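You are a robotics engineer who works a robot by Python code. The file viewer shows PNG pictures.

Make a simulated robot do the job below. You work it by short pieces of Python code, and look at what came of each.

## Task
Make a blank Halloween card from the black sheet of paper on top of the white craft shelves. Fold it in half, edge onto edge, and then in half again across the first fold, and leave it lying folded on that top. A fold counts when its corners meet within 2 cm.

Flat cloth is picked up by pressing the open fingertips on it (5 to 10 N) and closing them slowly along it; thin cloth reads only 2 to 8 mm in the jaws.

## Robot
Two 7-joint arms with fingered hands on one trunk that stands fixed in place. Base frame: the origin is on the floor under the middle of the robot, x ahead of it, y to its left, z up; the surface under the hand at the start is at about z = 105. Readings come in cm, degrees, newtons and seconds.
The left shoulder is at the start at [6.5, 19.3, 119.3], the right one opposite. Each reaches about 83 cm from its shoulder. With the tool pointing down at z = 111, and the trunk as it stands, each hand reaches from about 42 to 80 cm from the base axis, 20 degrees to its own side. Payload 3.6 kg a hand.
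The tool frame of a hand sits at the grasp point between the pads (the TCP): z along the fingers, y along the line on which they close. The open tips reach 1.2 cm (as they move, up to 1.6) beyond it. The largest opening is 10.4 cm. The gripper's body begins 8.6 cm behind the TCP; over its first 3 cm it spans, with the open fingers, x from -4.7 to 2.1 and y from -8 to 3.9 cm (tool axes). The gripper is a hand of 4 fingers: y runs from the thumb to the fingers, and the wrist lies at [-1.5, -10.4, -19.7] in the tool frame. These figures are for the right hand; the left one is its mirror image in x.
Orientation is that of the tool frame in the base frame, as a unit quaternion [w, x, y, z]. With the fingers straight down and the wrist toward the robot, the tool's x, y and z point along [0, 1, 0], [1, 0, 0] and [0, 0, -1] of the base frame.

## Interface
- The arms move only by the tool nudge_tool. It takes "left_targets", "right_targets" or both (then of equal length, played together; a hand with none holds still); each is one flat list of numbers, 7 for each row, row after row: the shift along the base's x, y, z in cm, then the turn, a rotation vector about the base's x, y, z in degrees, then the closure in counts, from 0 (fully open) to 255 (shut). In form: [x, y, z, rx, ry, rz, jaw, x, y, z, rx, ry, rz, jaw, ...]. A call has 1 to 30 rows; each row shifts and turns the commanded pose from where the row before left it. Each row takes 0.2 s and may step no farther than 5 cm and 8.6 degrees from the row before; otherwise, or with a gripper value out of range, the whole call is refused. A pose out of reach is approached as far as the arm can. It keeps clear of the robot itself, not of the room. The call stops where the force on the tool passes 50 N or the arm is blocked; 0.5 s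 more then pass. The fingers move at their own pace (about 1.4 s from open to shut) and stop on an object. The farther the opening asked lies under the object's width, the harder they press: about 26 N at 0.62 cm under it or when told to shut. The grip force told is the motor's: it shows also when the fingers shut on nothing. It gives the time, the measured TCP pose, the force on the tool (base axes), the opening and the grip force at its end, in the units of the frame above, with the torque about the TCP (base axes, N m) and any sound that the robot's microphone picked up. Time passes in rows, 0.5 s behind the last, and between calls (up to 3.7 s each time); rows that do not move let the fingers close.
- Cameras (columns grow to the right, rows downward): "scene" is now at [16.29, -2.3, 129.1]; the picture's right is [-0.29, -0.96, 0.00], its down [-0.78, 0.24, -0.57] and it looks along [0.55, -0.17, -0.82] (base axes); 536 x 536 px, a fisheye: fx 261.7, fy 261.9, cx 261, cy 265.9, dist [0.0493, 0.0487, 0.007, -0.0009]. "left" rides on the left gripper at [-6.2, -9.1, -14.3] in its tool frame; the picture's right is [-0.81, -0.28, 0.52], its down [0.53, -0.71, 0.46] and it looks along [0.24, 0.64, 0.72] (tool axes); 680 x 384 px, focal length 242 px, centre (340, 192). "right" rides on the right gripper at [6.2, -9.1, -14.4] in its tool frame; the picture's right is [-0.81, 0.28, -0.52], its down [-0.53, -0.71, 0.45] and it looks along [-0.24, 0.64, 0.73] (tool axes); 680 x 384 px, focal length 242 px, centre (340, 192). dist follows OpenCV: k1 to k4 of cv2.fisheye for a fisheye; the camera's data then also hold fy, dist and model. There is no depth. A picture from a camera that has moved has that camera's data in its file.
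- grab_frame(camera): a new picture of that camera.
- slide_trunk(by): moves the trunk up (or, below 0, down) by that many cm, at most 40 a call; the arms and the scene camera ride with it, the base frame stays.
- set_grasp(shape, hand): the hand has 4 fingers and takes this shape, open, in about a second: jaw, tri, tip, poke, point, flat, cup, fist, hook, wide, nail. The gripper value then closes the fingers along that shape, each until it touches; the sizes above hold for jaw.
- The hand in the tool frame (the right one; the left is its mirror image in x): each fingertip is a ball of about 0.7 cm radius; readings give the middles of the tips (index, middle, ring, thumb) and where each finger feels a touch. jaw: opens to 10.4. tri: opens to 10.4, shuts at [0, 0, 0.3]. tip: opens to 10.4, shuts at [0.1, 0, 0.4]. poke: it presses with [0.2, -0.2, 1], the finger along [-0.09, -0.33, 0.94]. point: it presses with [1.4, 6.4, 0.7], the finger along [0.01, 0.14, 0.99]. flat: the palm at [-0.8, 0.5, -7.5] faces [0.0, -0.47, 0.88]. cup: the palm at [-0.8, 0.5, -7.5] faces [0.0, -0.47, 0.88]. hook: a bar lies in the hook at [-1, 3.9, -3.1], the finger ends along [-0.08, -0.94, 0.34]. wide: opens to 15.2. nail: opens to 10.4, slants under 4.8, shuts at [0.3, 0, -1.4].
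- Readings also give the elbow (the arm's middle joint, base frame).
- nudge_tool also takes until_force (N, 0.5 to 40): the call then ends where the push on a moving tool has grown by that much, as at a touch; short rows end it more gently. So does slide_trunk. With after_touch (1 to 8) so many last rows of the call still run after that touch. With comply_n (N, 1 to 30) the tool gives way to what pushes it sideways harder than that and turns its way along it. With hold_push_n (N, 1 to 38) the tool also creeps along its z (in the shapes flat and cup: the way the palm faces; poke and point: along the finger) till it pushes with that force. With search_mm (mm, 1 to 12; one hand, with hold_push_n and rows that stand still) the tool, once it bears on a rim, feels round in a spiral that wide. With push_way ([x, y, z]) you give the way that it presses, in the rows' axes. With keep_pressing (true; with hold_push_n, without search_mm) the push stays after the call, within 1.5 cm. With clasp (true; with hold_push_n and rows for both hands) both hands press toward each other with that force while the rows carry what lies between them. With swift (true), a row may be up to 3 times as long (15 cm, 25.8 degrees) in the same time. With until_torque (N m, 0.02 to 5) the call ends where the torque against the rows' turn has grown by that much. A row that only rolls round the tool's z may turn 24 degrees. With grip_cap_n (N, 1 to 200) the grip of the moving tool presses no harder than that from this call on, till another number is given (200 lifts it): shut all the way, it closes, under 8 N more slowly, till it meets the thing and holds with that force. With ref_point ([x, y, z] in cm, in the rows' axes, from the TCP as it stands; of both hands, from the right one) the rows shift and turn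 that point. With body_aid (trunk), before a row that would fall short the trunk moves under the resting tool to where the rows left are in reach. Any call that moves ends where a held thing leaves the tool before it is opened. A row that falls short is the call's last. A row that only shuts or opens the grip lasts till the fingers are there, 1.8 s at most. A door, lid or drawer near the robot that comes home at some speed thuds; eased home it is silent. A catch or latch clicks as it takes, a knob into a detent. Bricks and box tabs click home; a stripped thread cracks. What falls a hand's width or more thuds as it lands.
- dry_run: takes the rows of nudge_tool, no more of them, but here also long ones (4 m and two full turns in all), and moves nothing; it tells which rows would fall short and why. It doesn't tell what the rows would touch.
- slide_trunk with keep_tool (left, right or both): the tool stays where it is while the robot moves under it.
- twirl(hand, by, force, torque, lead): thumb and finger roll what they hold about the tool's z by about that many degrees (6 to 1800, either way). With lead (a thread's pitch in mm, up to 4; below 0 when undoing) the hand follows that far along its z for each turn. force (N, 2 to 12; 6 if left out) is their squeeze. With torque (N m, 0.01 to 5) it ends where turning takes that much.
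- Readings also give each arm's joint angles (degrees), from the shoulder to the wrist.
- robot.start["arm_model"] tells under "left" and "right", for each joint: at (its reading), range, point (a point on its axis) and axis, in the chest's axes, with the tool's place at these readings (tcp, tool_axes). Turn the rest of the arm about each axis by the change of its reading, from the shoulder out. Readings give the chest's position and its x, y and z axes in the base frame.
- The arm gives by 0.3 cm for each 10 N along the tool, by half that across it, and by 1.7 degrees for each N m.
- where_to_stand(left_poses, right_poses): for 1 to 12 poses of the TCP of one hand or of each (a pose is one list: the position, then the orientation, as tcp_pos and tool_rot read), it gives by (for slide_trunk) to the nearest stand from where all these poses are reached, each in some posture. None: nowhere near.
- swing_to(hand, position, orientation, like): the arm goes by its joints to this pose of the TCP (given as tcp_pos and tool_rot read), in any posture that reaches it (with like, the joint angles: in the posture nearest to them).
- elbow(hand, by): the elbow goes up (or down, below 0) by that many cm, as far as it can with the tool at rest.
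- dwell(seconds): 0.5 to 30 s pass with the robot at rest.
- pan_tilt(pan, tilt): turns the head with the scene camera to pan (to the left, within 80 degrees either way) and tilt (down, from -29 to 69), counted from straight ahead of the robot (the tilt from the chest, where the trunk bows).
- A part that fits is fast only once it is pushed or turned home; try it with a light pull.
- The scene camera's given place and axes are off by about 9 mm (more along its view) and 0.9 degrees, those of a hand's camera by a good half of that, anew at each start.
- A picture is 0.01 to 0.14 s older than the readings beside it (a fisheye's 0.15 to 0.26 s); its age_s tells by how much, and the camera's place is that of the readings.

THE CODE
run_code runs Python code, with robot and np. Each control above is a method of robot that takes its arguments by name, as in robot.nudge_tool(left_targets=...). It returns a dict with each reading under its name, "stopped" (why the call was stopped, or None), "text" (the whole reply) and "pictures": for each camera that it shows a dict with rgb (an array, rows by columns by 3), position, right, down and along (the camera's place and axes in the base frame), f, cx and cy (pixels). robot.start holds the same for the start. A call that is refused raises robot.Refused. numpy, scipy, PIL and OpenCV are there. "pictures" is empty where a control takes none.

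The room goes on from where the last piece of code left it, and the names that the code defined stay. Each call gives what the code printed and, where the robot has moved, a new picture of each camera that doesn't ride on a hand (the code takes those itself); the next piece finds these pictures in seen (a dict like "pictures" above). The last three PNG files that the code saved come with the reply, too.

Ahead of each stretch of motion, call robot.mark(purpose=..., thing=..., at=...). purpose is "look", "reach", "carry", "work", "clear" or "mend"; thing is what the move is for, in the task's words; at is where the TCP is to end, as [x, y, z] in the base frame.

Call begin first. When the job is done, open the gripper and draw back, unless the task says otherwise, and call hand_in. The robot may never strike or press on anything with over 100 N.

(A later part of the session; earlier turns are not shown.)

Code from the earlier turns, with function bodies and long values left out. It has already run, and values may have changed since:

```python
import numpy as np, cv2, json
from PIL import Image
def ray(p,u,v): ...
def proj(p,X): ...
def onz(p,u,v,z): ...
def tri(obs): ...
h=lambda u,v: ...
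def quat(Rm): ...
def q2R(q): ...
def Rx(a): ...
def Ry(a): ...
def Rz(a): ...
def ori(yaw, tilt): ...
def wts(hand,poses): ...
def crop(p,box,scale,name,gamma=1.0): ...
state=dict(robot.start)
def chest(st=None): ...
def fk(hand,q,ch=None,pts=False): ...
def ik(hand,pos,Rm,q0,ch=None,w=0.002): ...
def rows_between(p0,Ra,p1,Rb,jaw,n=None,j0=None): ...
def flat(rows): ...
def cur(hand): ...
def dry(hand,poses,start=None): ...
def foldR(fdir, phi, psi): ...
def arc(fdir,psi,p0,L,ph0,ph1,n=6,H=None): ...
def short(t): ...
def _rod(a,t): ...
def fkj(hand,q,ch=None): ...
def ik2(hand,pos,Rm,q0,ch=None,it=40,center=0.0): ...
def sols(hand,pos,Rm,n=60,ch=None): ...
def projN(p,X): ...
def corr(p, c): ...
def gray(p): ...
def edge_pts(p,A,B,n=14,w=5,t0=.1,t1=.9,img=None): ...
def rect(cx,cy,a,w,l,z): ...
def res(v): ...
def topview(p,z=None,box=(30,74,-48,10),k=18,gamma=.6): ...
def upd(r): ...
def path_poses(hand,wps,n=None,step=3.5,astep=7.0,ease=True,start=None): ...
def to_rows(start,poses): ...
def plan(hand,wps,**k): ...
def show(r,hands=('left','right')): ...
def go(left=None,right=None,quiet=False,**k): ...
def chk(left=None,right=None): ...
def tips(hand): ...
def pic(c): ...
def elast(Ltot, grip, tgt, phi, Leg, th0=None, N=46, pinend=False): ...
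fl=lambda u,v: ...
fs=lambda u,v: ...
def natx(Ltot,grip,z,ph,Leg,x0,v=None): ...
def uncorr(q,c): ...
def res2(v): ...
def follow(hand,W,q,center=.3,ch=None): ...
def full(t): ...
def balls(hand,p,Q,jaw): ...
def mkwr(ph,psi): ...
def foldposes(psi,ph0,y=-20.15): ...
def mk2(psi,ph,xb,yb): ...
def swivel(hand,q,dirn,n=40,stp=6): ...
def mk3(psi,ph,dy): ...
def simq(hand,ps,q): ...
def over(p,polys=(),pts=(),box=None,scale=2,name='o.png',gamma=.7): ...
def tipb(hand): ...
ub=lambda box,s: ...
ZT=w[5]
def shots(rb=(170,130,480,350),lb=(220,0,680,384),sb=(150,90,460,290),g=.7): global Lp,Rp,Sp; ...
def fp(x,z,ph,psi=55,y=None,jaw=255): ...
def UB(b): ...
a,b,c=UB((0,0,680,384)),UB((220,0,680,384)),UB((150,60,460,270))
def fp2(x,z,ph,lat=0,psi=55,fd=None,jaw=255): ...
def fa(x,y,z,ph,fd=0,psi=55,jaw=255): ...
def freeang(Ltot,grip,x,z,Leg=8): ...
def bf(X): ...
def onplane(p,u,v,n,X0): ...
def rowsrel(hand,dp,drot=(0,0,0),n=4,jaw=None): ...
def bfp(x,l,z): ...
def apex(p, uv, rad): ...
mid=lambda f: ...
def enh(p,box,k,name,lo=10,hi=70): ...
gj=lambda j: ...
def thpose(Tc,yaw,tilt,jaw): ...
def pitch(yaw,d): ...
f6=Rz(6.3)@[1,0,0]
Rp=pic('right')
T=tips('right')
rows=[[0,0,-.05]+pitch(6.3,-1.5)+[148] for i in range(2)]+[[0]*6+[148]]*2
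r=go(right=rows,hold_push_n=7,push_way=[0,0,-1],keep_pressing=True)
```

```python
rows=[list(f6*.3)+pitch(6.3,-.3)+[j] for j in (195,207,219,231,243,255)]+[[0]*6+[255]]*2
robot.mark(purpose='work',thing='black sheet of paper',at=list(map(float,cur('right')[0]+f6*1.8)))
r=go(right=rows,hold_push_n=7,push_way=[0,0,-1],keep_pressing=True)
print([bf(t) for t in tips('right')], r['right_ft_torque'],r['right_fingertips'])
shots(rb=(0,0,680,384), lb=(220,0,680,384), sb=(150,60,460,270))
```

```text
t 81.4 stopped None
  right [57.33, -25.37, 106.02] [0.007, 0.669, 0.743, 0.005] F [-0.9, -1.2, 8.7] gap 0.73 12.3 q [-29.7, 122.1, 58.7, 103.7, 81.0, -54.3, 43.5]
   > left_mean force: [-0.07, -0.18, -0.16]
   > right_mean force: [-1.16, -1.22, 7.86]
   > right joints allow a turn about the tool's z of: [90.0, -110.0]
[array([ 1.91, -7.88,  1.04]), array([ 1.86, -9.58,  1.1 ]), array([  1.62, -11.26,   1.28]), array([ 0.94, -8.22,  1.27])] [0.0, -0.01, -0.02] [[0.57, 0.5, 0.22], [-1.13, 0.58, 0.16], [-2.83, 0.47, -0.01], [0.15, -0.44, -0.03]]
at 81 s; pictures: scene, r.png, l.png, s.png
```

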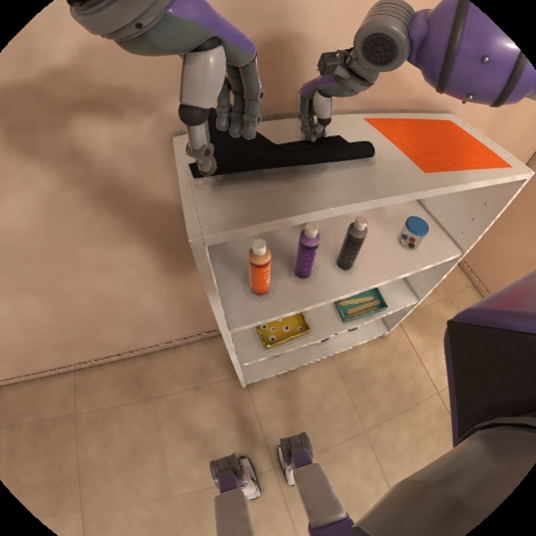

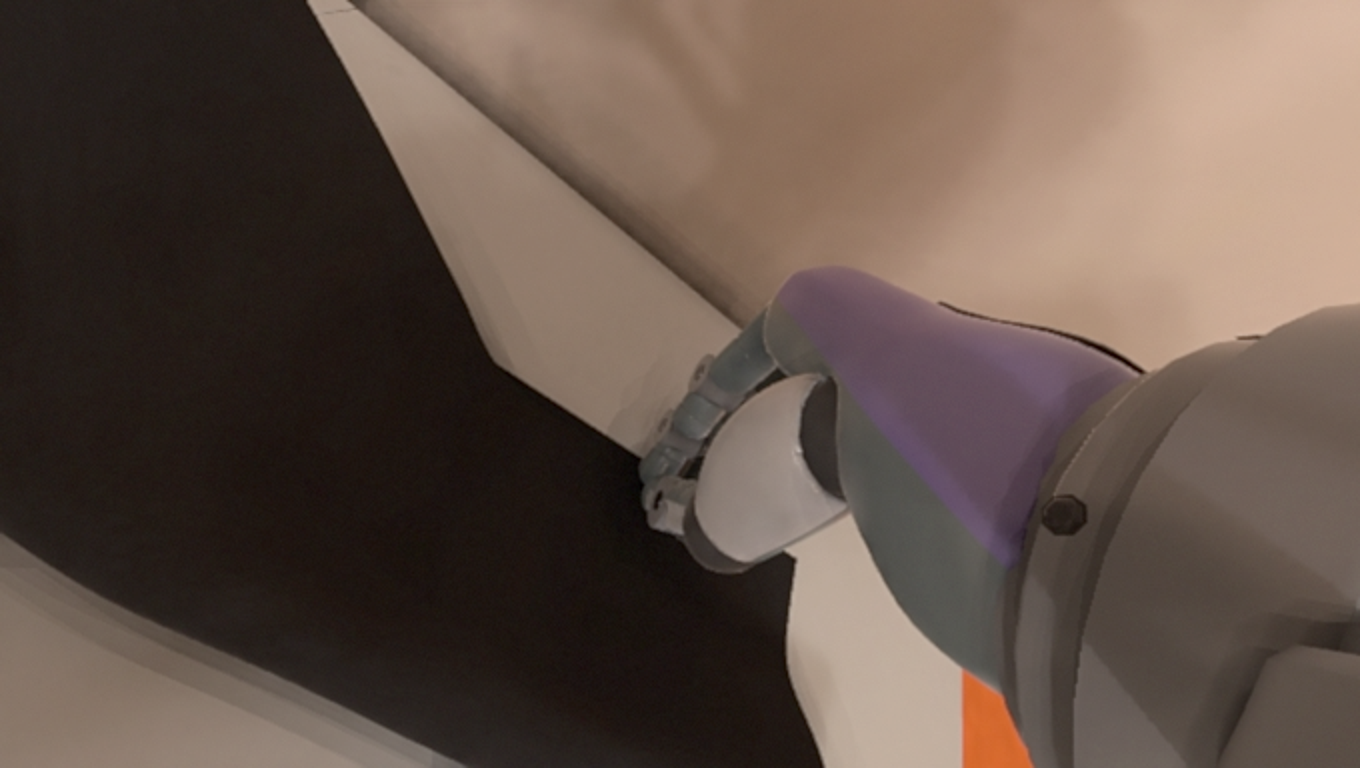

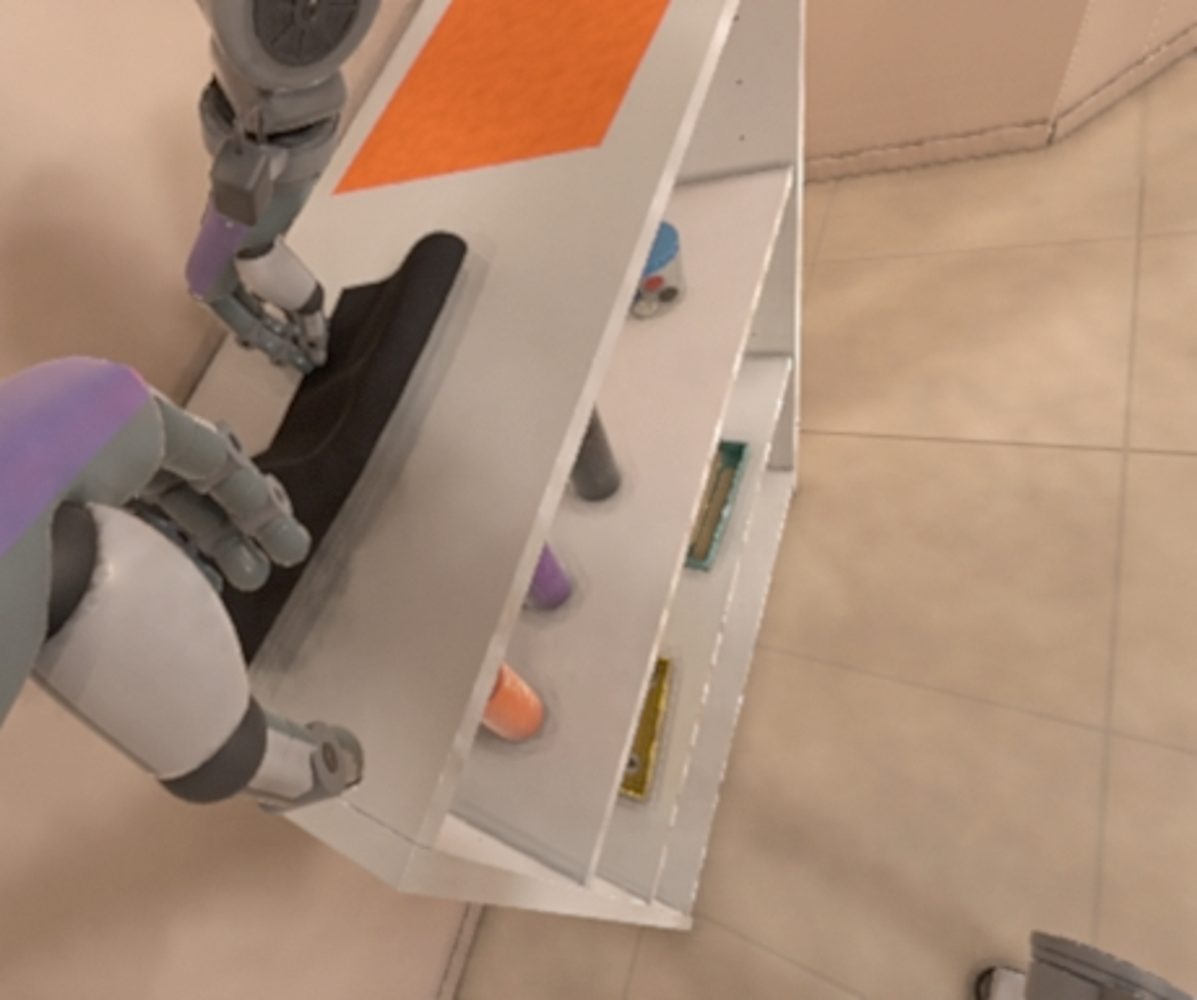

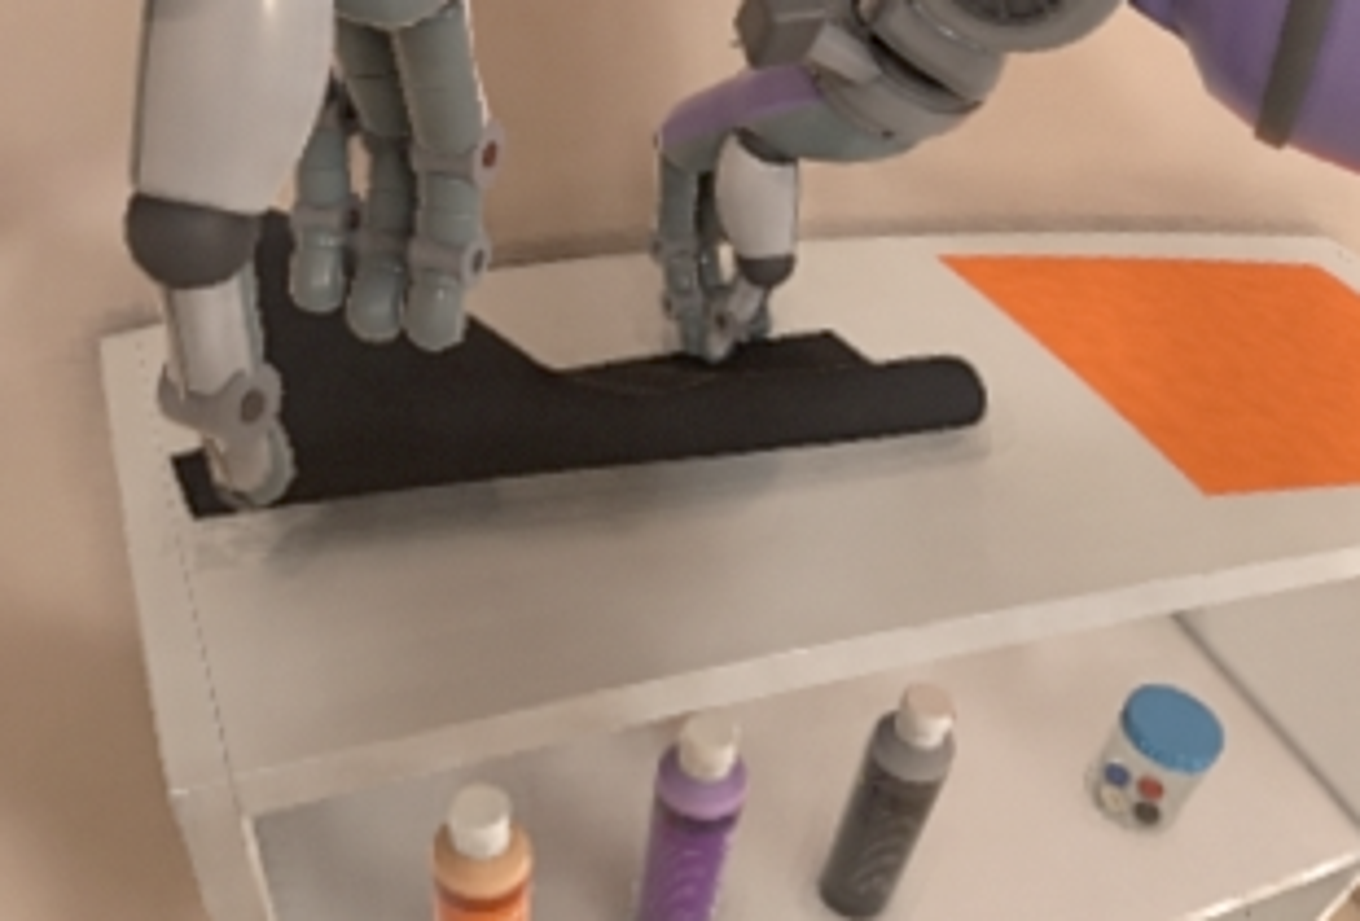

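```python
for nm,uv in dict(e1=(497,365),e2=(570,411),e3=(641,458),FR=(796,558),r1=(786,650)).items():
    print(nm,bf(onz(Rp,*a(*uv),ZT+.2)))
print('FL',bf(onz(Sp,*c(171,457),ZT+.1)),'FR',bf(onz(Sp,*c(831,331),ZT+.2)),bf(onz(Lp,*b(342,289),ZT+.2)))
def avg(cam,n=8):
    ps_=[pic(cam) for i in range(n)]; p=dict(ps_[0]); p['rgb']=np.mean([x['rgb'].astype(np.float32) for x in ps_],0); return p
Ra=avg('right'); La=avg('left'); Sa=avg('scene')
enh(Ra,(200,120,460,384),4,'re.png',5,28)
enh(La,(290,70,430,270),5,'le.png',10,50)
enh(Sa,(180,95,390,190),6.4,'se.png',8,45)
print(state['time'])
```

```text
e1 [ 3.22 -1.07  0.2 ]
e2 [ 2.92 -4.16  0.2 ]
e3 [ 2.5  -7.45  0.2 ]
FR [  1.59 -15.59   0.2 ]
r1 [ -2.11 -15.35   0.2 ]
FL [ 4.88 14.54  0.1 ] FR [  1.17 -15.27   0.2 ] [  1.59 -15.25   0.2 ]
81.4
at 81 s; pictures: re.png, le.png, se.png
```

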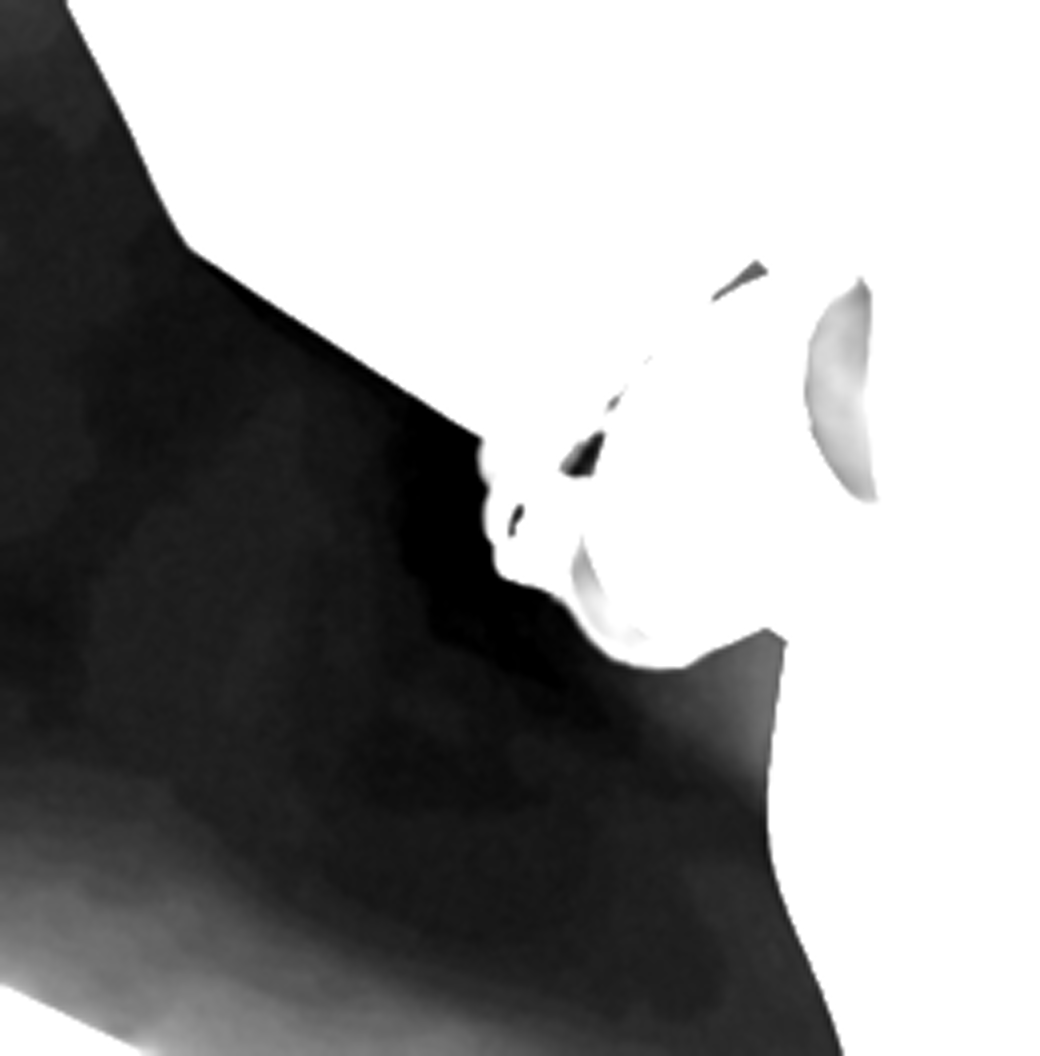

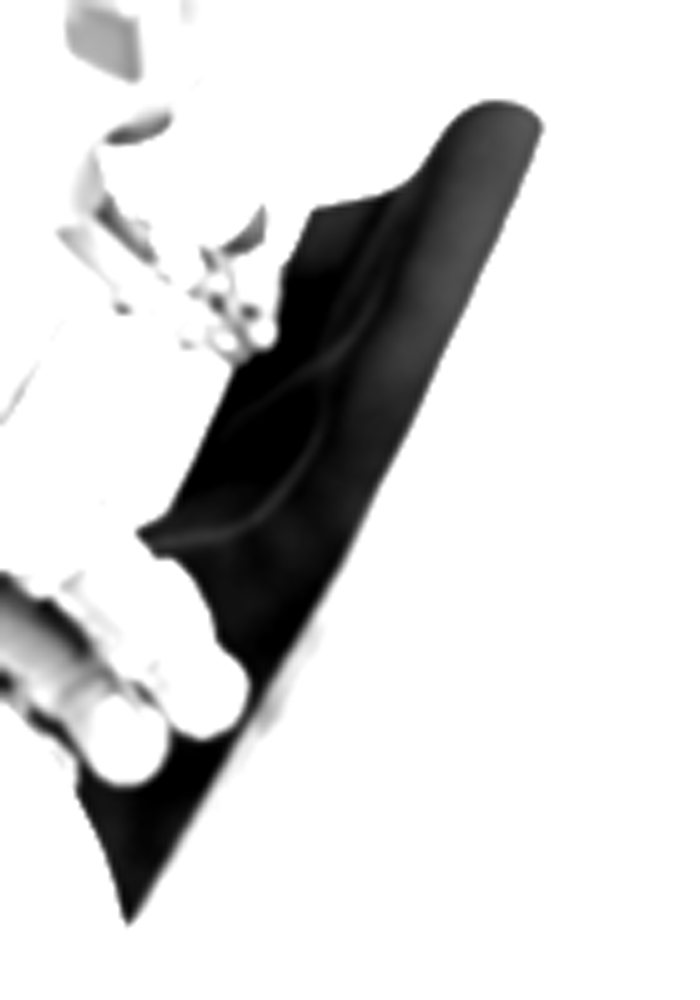

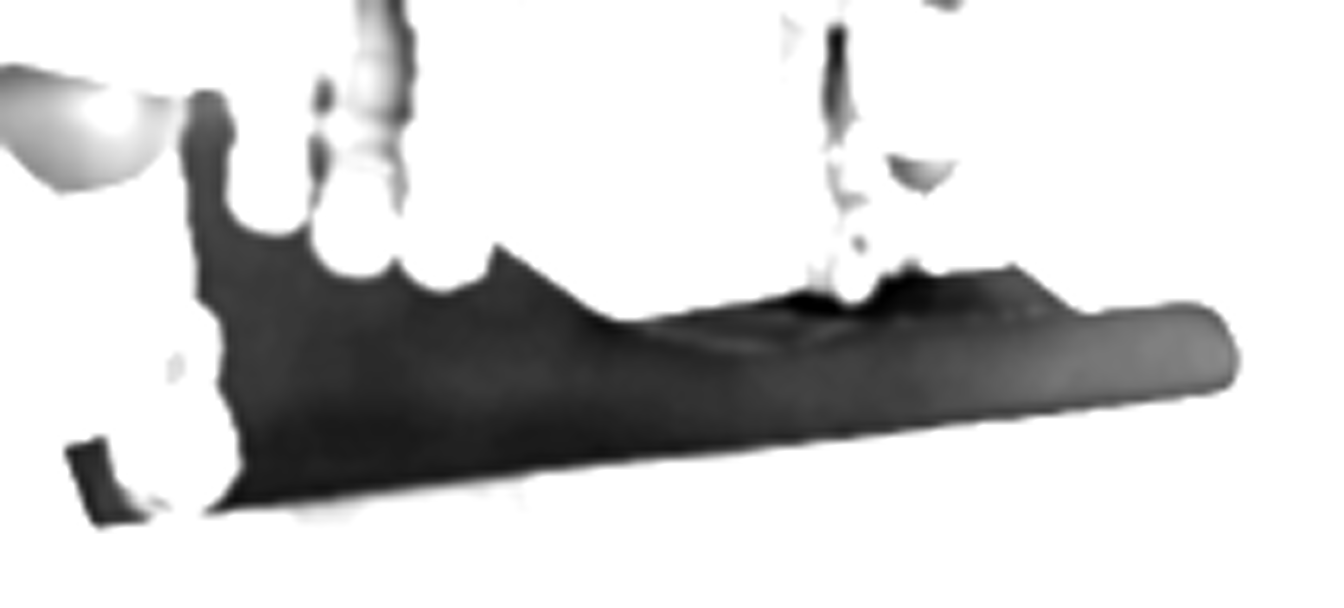

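```python
from scipy import ndimage as ndi
from PIL import ImageDraw
def contour(p,box,thr=None,up=4):
    g=p['rgb'][box[1]:box[3],box[0]:box[2]].astype(np.float32).mean(2)
    g=cv2.resize(g,None,fx=up,fy=up,interpolation=cv2.INTER_CUBIC)
    thr=thr or (np.percentile(g,5)+np.percentile(g,90))/2
    m=(g<thr).astype(np.uint8); cs,_=cv2.findContours(m,cv2.RETR_EXTERNAL,cv2.CHAIN_APPROX_NONE)
    cc=max(cs,key=len)[:,0,:]
    k=(cc[:,0]>1)&(cc[:,1]>1)&(cc[:,0]<m.shape[1]-2)&(cc[:,1]<m.shape[0]-2)
    return (cc[k]+.5)/up-.5+box[:2]
FRc=bfp(1.5,-15.45,0); FLc=bfp(4.95,14.75,0); eL=(FLc-FRc)/np.linalg.norm(FLc-FRc); eF=np.array([eL[1],-eL[0],0]); print(np.degrees(np.arctan2(eF[1],eF[0])),np.linalg.norm(FLc-FRc),FRc,FLc)
def prof(p,uvs,P0,n,e):
    out=[]
    for u,v in uvs:
        o,d=ray(p,u,v); X=o+d*((P0-o)@n)/(d@n); out.append([(X-P0)@e,X[2]-ZT])
    return np.array(out)
im=Image.new('RGB',(1200,600),'white'); D=ImageDraw.Draw(im); k=70
S=lambda q:(1100+q[0]*k,500-q[1]*k)
for x in range(-15,2): D.line([S((x,-1)),S((x,7))],fill=(220,220,220)); D.text(S((x,-1)),str(x),fill='black')
for z in range(0,7): D.line([S((-15,z)),S((1,z))],fill=(220,220,220)); D.text(S((-15.5,z)),str(z),fill='black')
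for p,box,col in((La,(345,80,410,125),'red'),(Sa,(330,125,385,165),'blue'),(Ra,(388,270,430,384),'green')):
    for q in prof(p,contour(p,box),FRc,eL,eF): x,y=S(q); D.ellipse([x-1,y-1,x+1,y+1],fill=col)
im.save('prof.png')
print([apex(Rp,a(*uv),1.2) for uv in ((110,600),(300,690),(465,765))])
enh(Ra,(230,160,420,350),5.5,'re.png',0,14)
```

```text
3.882873620936938 30.396422486865127 [ 58.74 -32.28 104.77] [ 56.68  -1.95 104.77]
[(np.float64(-6.54), np.float64(2.7)), (np.float64(-7.09), np.float64(-1.2)), (np.float64(-7.6), np.float64(-5.1))]
at 81 s; pictures: prof.png, re.png
```

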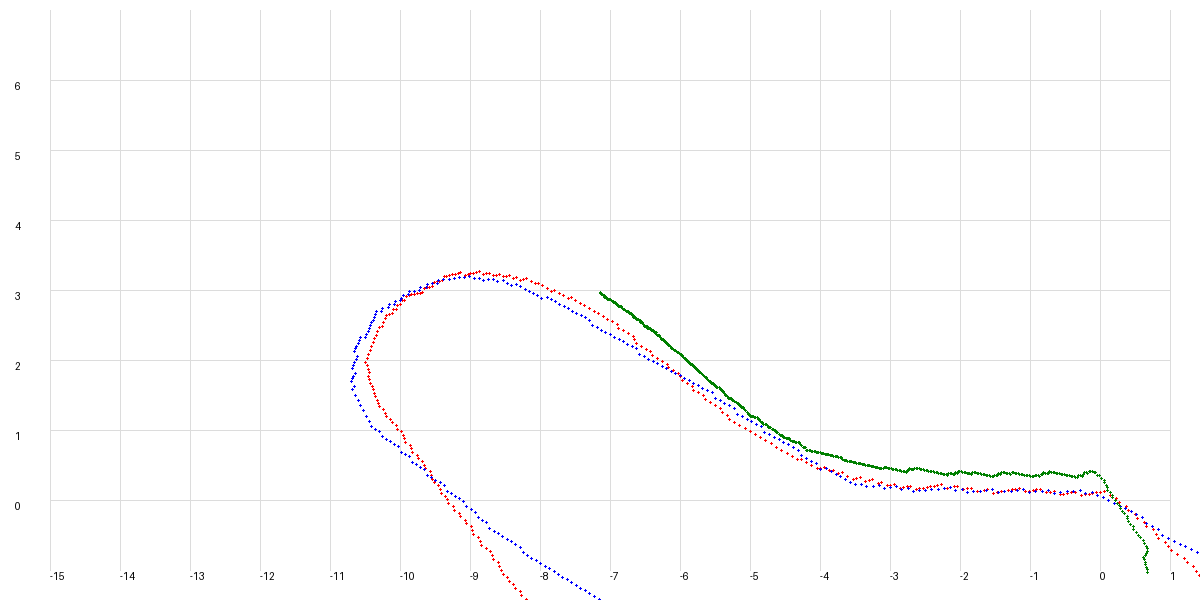

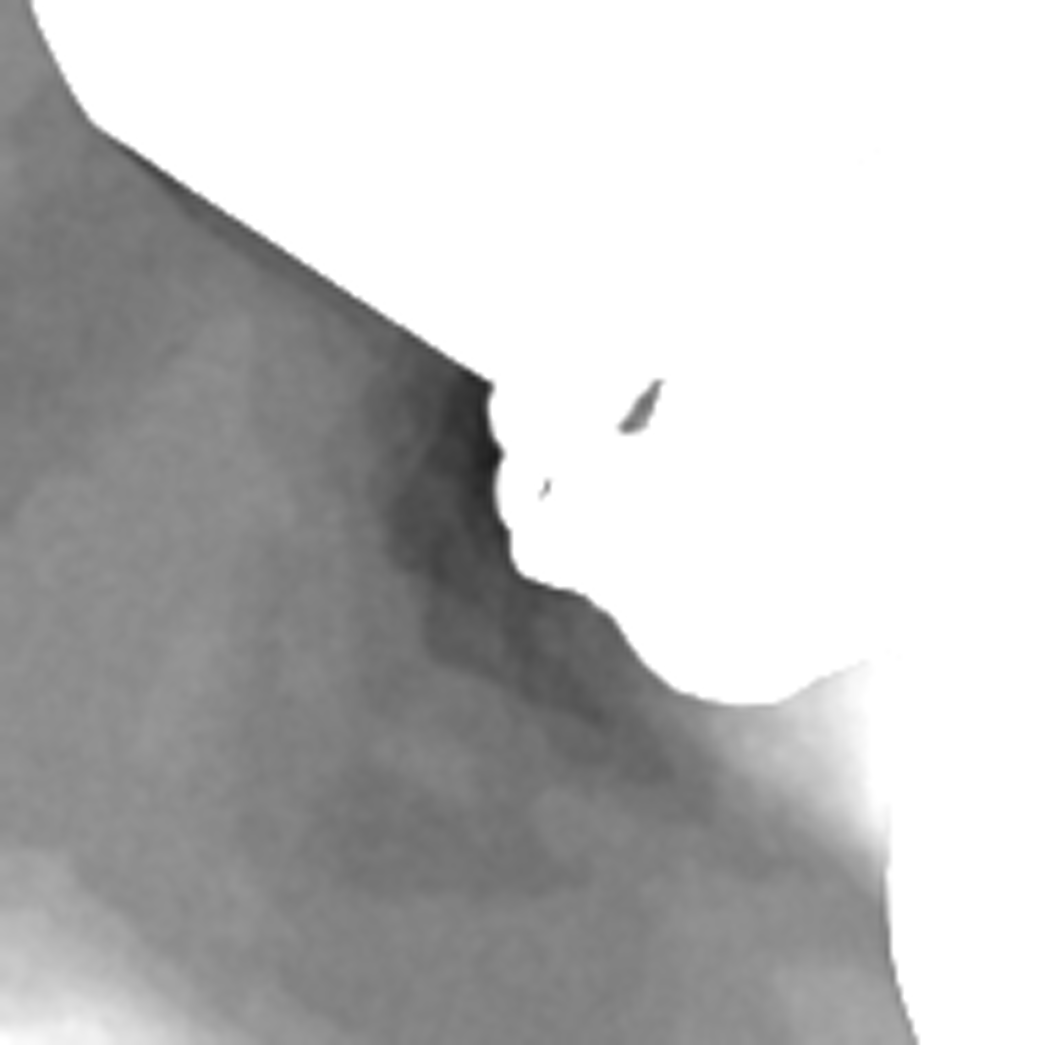

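```python
def sf(X): d=np.array(X)-FRc; return np.array([d@eF,d@eL,d[2]])
def sfp(x,s,z): return FRc+eF*x+eL*s+[0,0,z]
def curve_tri(p1,pts1,p2,pts2):
    # match two outline polylines by closest rays
    def dens(P): P=np.array(P,float); t=np.linspace(0,len(P)-1,120); return np.c_[np.interp(t,range(len(P)),P[:,0]),np.interp(t,range(len(P)),P[:,1])]
    D2=dens(pts2); out=[]
    for u in pts1:
        best=min((tri([(p1,*u),(p2,*v)]) for v in D2),key=lambda o:o[1][0]); out.append((best[0],best[1][0]))
    return out
Sp_pts=[c(555,372),c(510,343),c(470,318),c(285,215)]
Rp_pts=[a(497,365),a(470,312),a(430,228),a(390,148),a(350,72),a(308,0)]
for X,e in curve_tri(Sp,Sp_pts,Rp,Rp_pts): print(sf(X),e)
print([sf(t) for t in tips('right')])
# left edge of wing
print('left fold end',sf(tri([(Sp,*c(196,518)),(Lp,*b(249,662))])[0]),tri([(Sp,*c(196,518)),(Lp,*b(249,662))])[1])
crop(Sp,(170,70,300,190),9,'s.png',.6)
```

```text
[-0.3  14.28  0.45] 0.25
[ 0.15 15.88  1.71] 0.02
[ 0.54 17.47  2.97] 0.0
[ 2.73 23.68  6.95] 0.73
[array([-0.45,  7.57,  1.04]), array([-0.31,  5.88,  1.1 ]), array([-0.36,  4.17,  1.28]), array([-1.38,  7.12,  1.27])]
left fold end [-7.56 28.96  2.07] [1.34, 1.34]
at 81 s; pictures: s.png
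```

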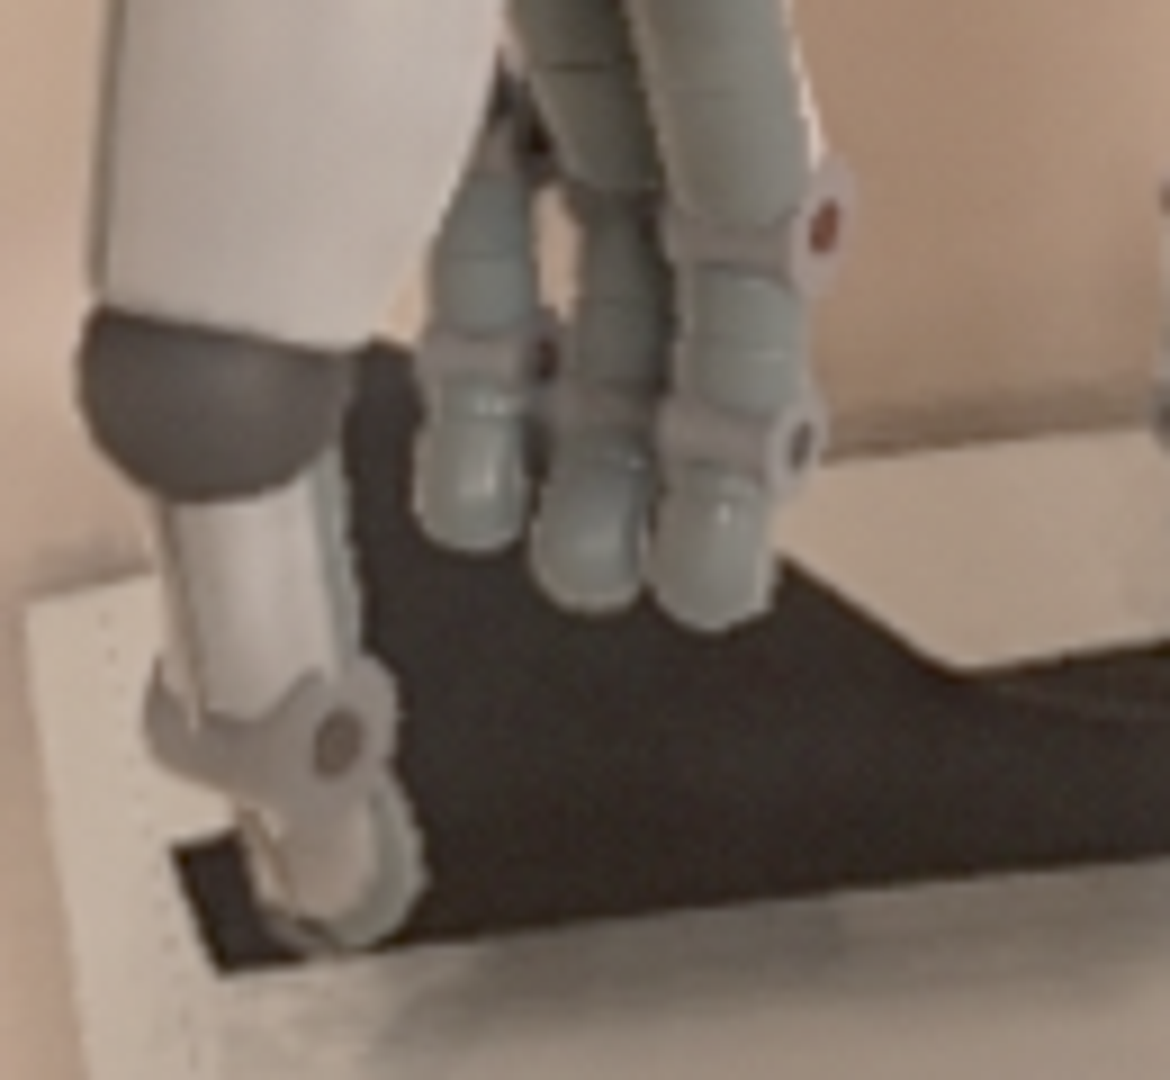

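```python
QL=ori(-25,0)
W=[(sfp(-9,23,11.6),ori(-32,1),120),(sfp(-4.3,20.4,9.6),QL,120),(sfp(-4.2,20.5,7),QL,120),(sfp(-5.2,21.5,3.7),QL,120)]
L=plan('left',W,step=3.0); print(len(L),full(chk(left=L)))
robot.mark(purpose='work',thing='black sheet of paper',at=list(map(float,sfp(-5.95,22.3,1.45))))
r=go(left=L)
print([sf(t) for t in tips('left')])
shots(rb=(0,0,680,384), lb=(220,0,680,384), sb=(150,60,460,270))
```

```text
10 every row is in reach
t 83.9 stopped None
  left [52.15, -11.31, 108.22] [0.001, 0.843, 0.538, 0.0] F [0.0, 0.0, 0.5] gap 5.44 0.1 q [143.6, 9.9, -104.6, 93.8, -97.6, 60.0, -114.6]
   > left joints allow a turn about the tool's z of: [30.0, -60.0]
[array([-2.49, 19.21,  3.02]), array([-1.55, 20.65,  3.11]), array([-0.64, 22.07,  3.42]), array([-8.25, 23.12,  3.2 ])]
at 84 s; pictures: scene, r.png, l.png, s.png
```

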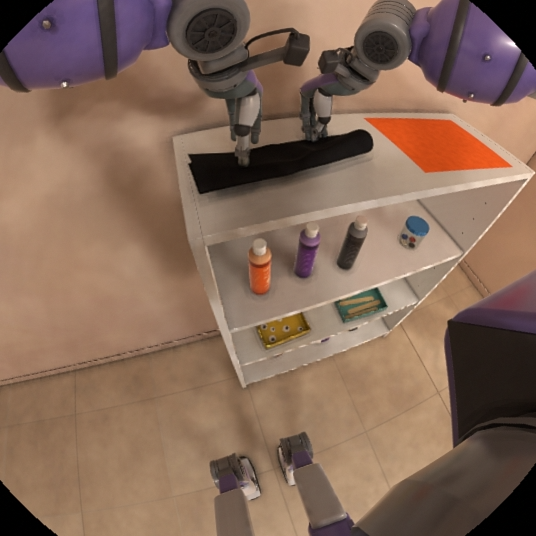

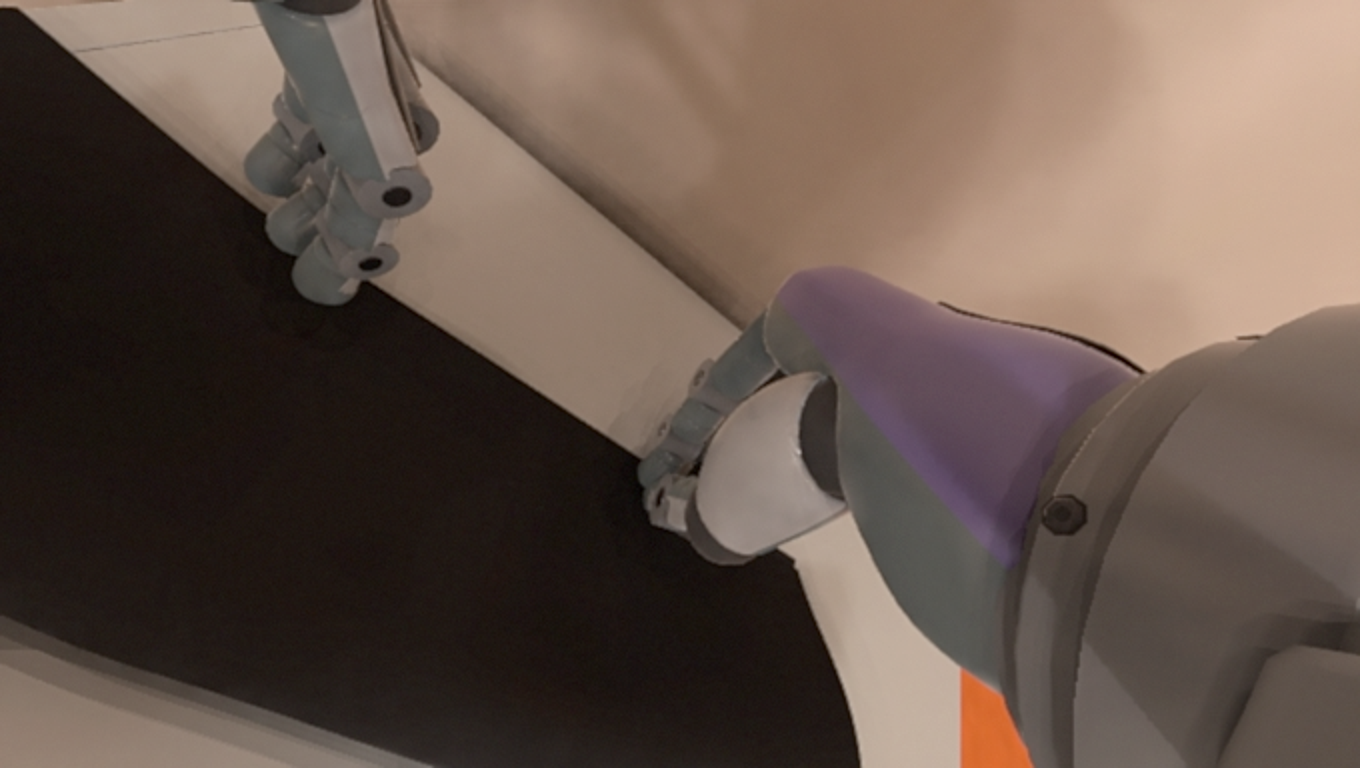

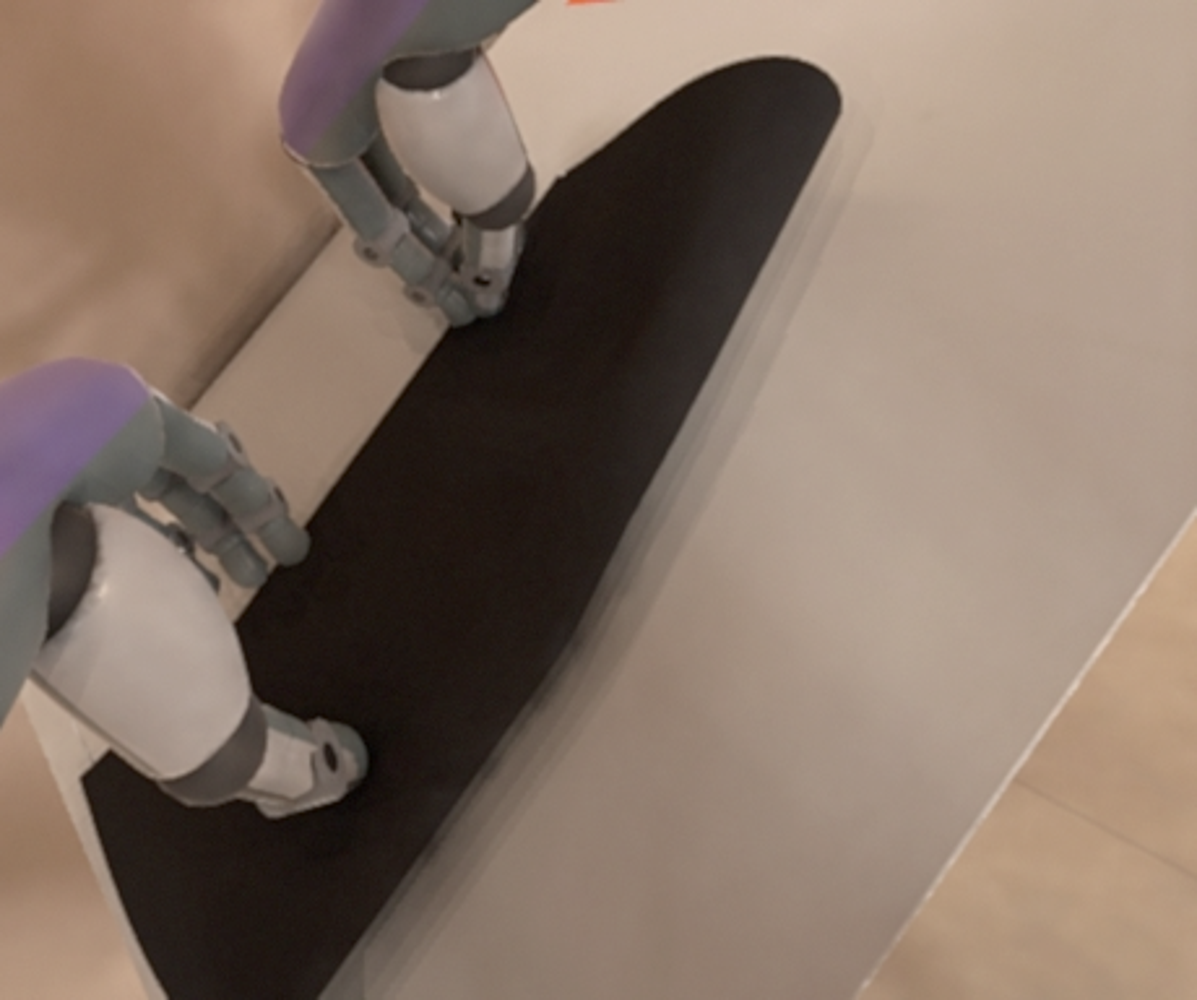

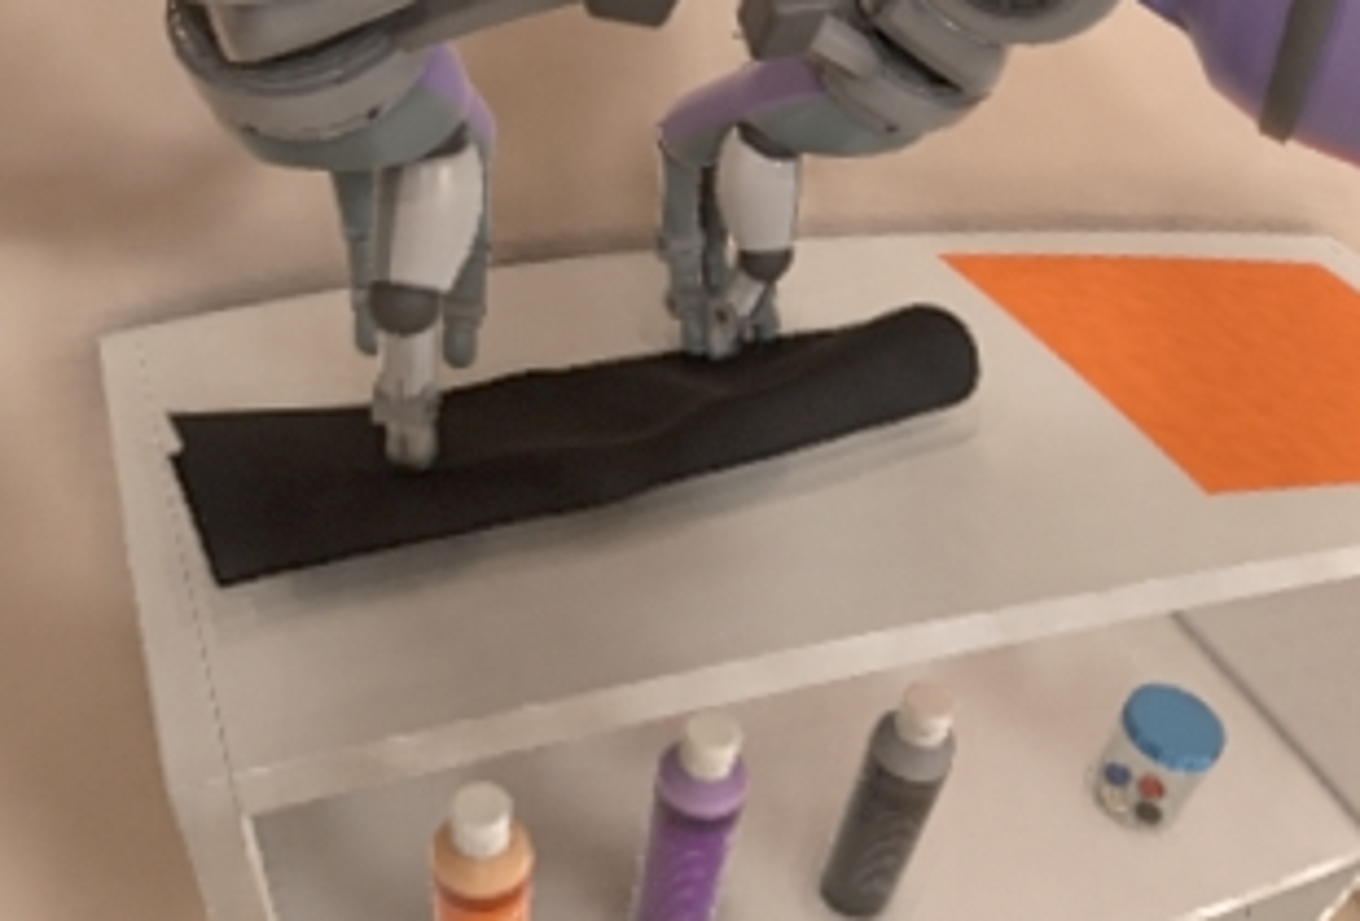

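```python
print('base FL',sf(onz(Sp,*c(171,457),ZT+.1)),'left cam corner on top',sf(onz(Lp,*b(81,776),ZT+.1)))
for obs in ([(Sp,*c(169,413)),(Lp,*b(81,776))],[(Sp,*c(169,413)),(Rp,*a(18,7))],[(Lp,*b(81,776)),(Rp,*a(18,7))]):
    X,e=tri(obs); print(sf(X),e)
print('edge R cam',[sf(onz(Rp,*a(*uv),ZT+.1)) for uv in ((80,55),(180,143),(262,212),(370,283),(500,367),(640,457),(795,558))])
def apex2(p,uv,rad):
    o,d=ray(p,*uv); o2=sf(o); d2=np.array([d@eF,d@eL,d[2]]); k=np.hypot(d2[0],d2[2]); n=np.array([-d2[2],d2[0]])/k
    xc=o2[0]+(rad-(rad-o2[2])*n[1])/n[0]; t=((xc-o2[0])*d2[0]+(rad-o2[2])*d2[2])/k**2
    return round(float(xc-rad),2),round(float(o2[1]+t*d2[1]),1)
print([apex2(Lp,b(*uv),1.1) for uv in ((318,999),(400,885),(490,750),(575,630),(630,520),(750,290))])
print([apex2(Sp,c(*uv),1.1) for uv in ((222,585),(400,545),(615,503),(780,455))])
crop(Lp,(200,240,400,384),6,'l.png',.6); crop(Rp,(0,0,220,160),6,'r.png',.6)
```

```text
base FL [-0.2 30.2  0.1] left cam corner on top [ 1.88 31.2   0.1 ]
[-0.16 29.94  2.03] [0.05, 0.05]
[ 0.18 29.92  1.87] [0.08, 0.08]
[ 0.4  30.29  1.61] [0.05, 0.05]
edge R cam [array([ 1.37, 30.18,  0.1 ]), array([ 0.66, 26.42,  0.1 ]), array([ 0.16, 23.3 ,  0.1 ]), array([ 0.13, 19.48,  0.1 ]), array([ 0.14, 14.35,  0.1 ]), array([0.17, 7.99, 0.1 ]), array([ 0.15, -0.34,  0.1 ])]
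[(-10.6, 28.2), (-10.74, 24.8), (-10.77, 20.6), (-10.91, 16.7), (-10.52, 13.2), (-9.74, 4.9)]
[(-9.66, 30.1), (-10.02, 24.0), (-10.45, 16.1), (-9.57, 8.6)]
at 84 s; pictures: l.png, r.png
```

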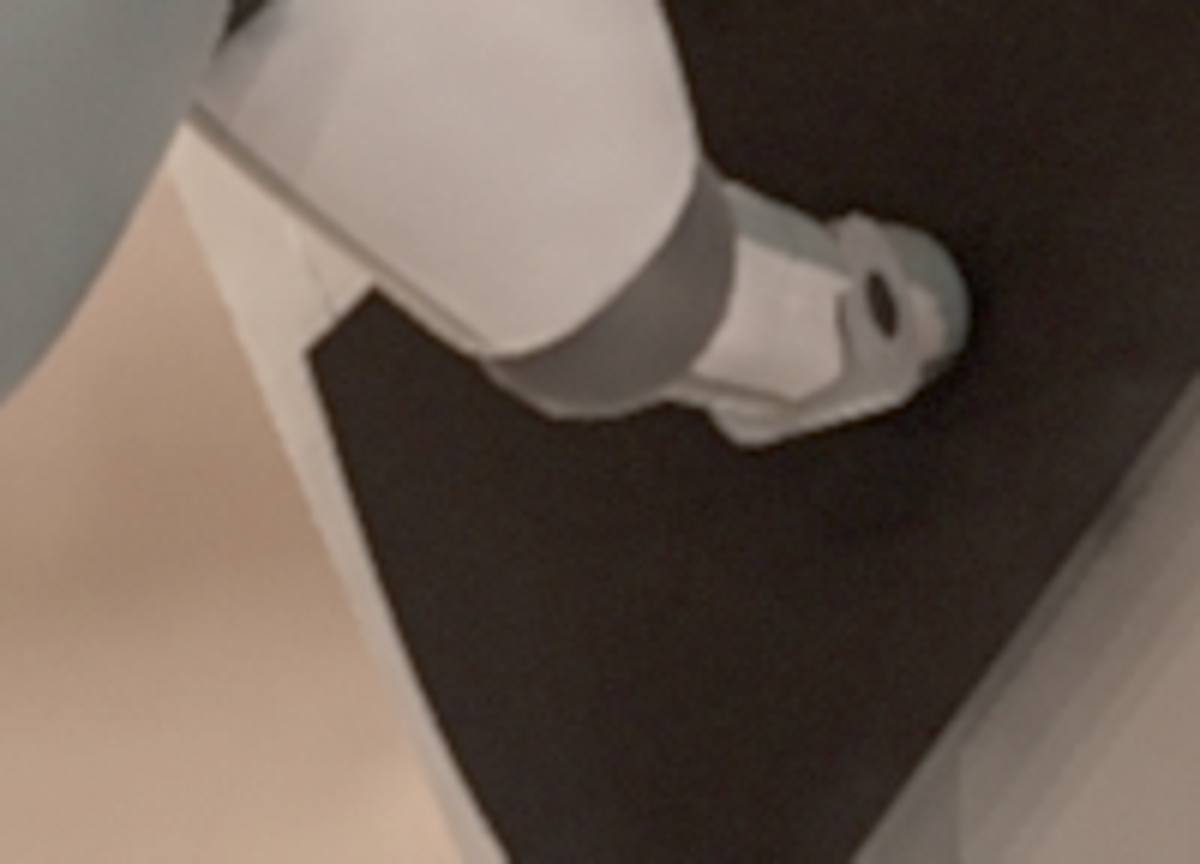

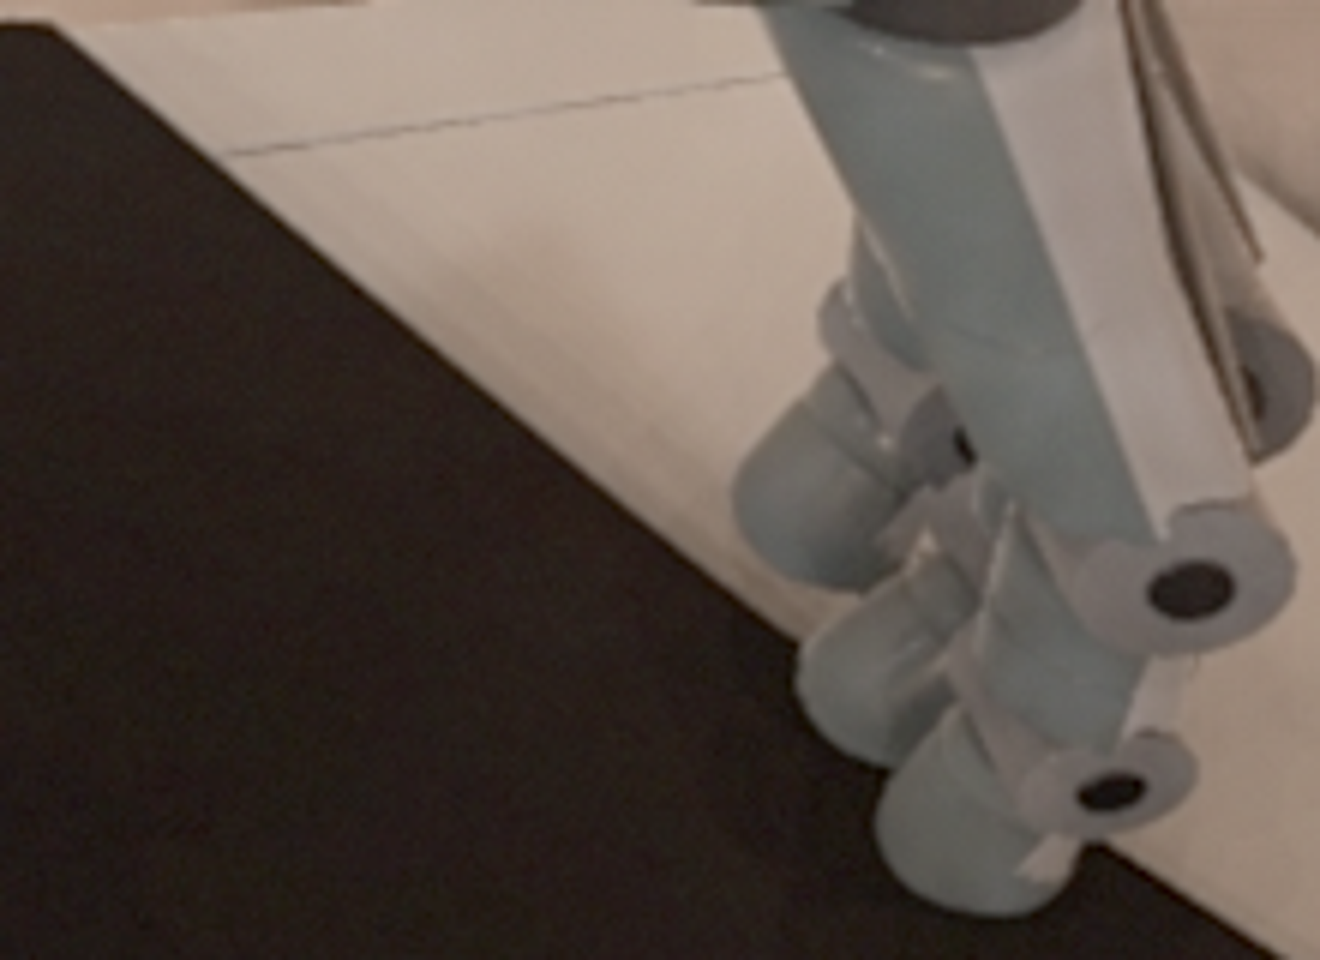

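```python
L=plan('left',[(sfp(-5.55,21.6,1.6),ori(-25,1.2),120)],n=5)+[[0]*6+[120]]*5
r=go(left=L,hold_push_n=10,push_way=[0,0,-1],keep_pressing=True)
print([sf(t) for t in tips('left')],r['left_ft_torque'])
shots(rb=(0,0,680,384), lb=(220,0,680,384), sb=(150,60,460,270))
```

```text
t 86.4 stopped None
  left [51.69, -11.34, 106.31] [0.008, 0.843, 0.538, 0.004] F [3.5, -2.6, 10.8] gap 5.5 0.0 q [142.2, 10.3, -106.0, 96.8, -102.1, 58.7, -110.4]
   > left_mean force: [2.12, -1.52, 11.83]
   > right_mean force: [-0.86, -0.66, 7.16]
   > left joints allow a turn about the tool's z of: [40.0, -60.0]
[array([-2.86, 19.18,  1.18]), array([-2.01, 20.65,  1.26]), array([-1.1 , 22.07,  1.57]), array([-8.57, 23.02,  1.22])] [0.15, 0.31, 0.01]
at 86 s; pictures: scene, r.png, l.png, s.png
```

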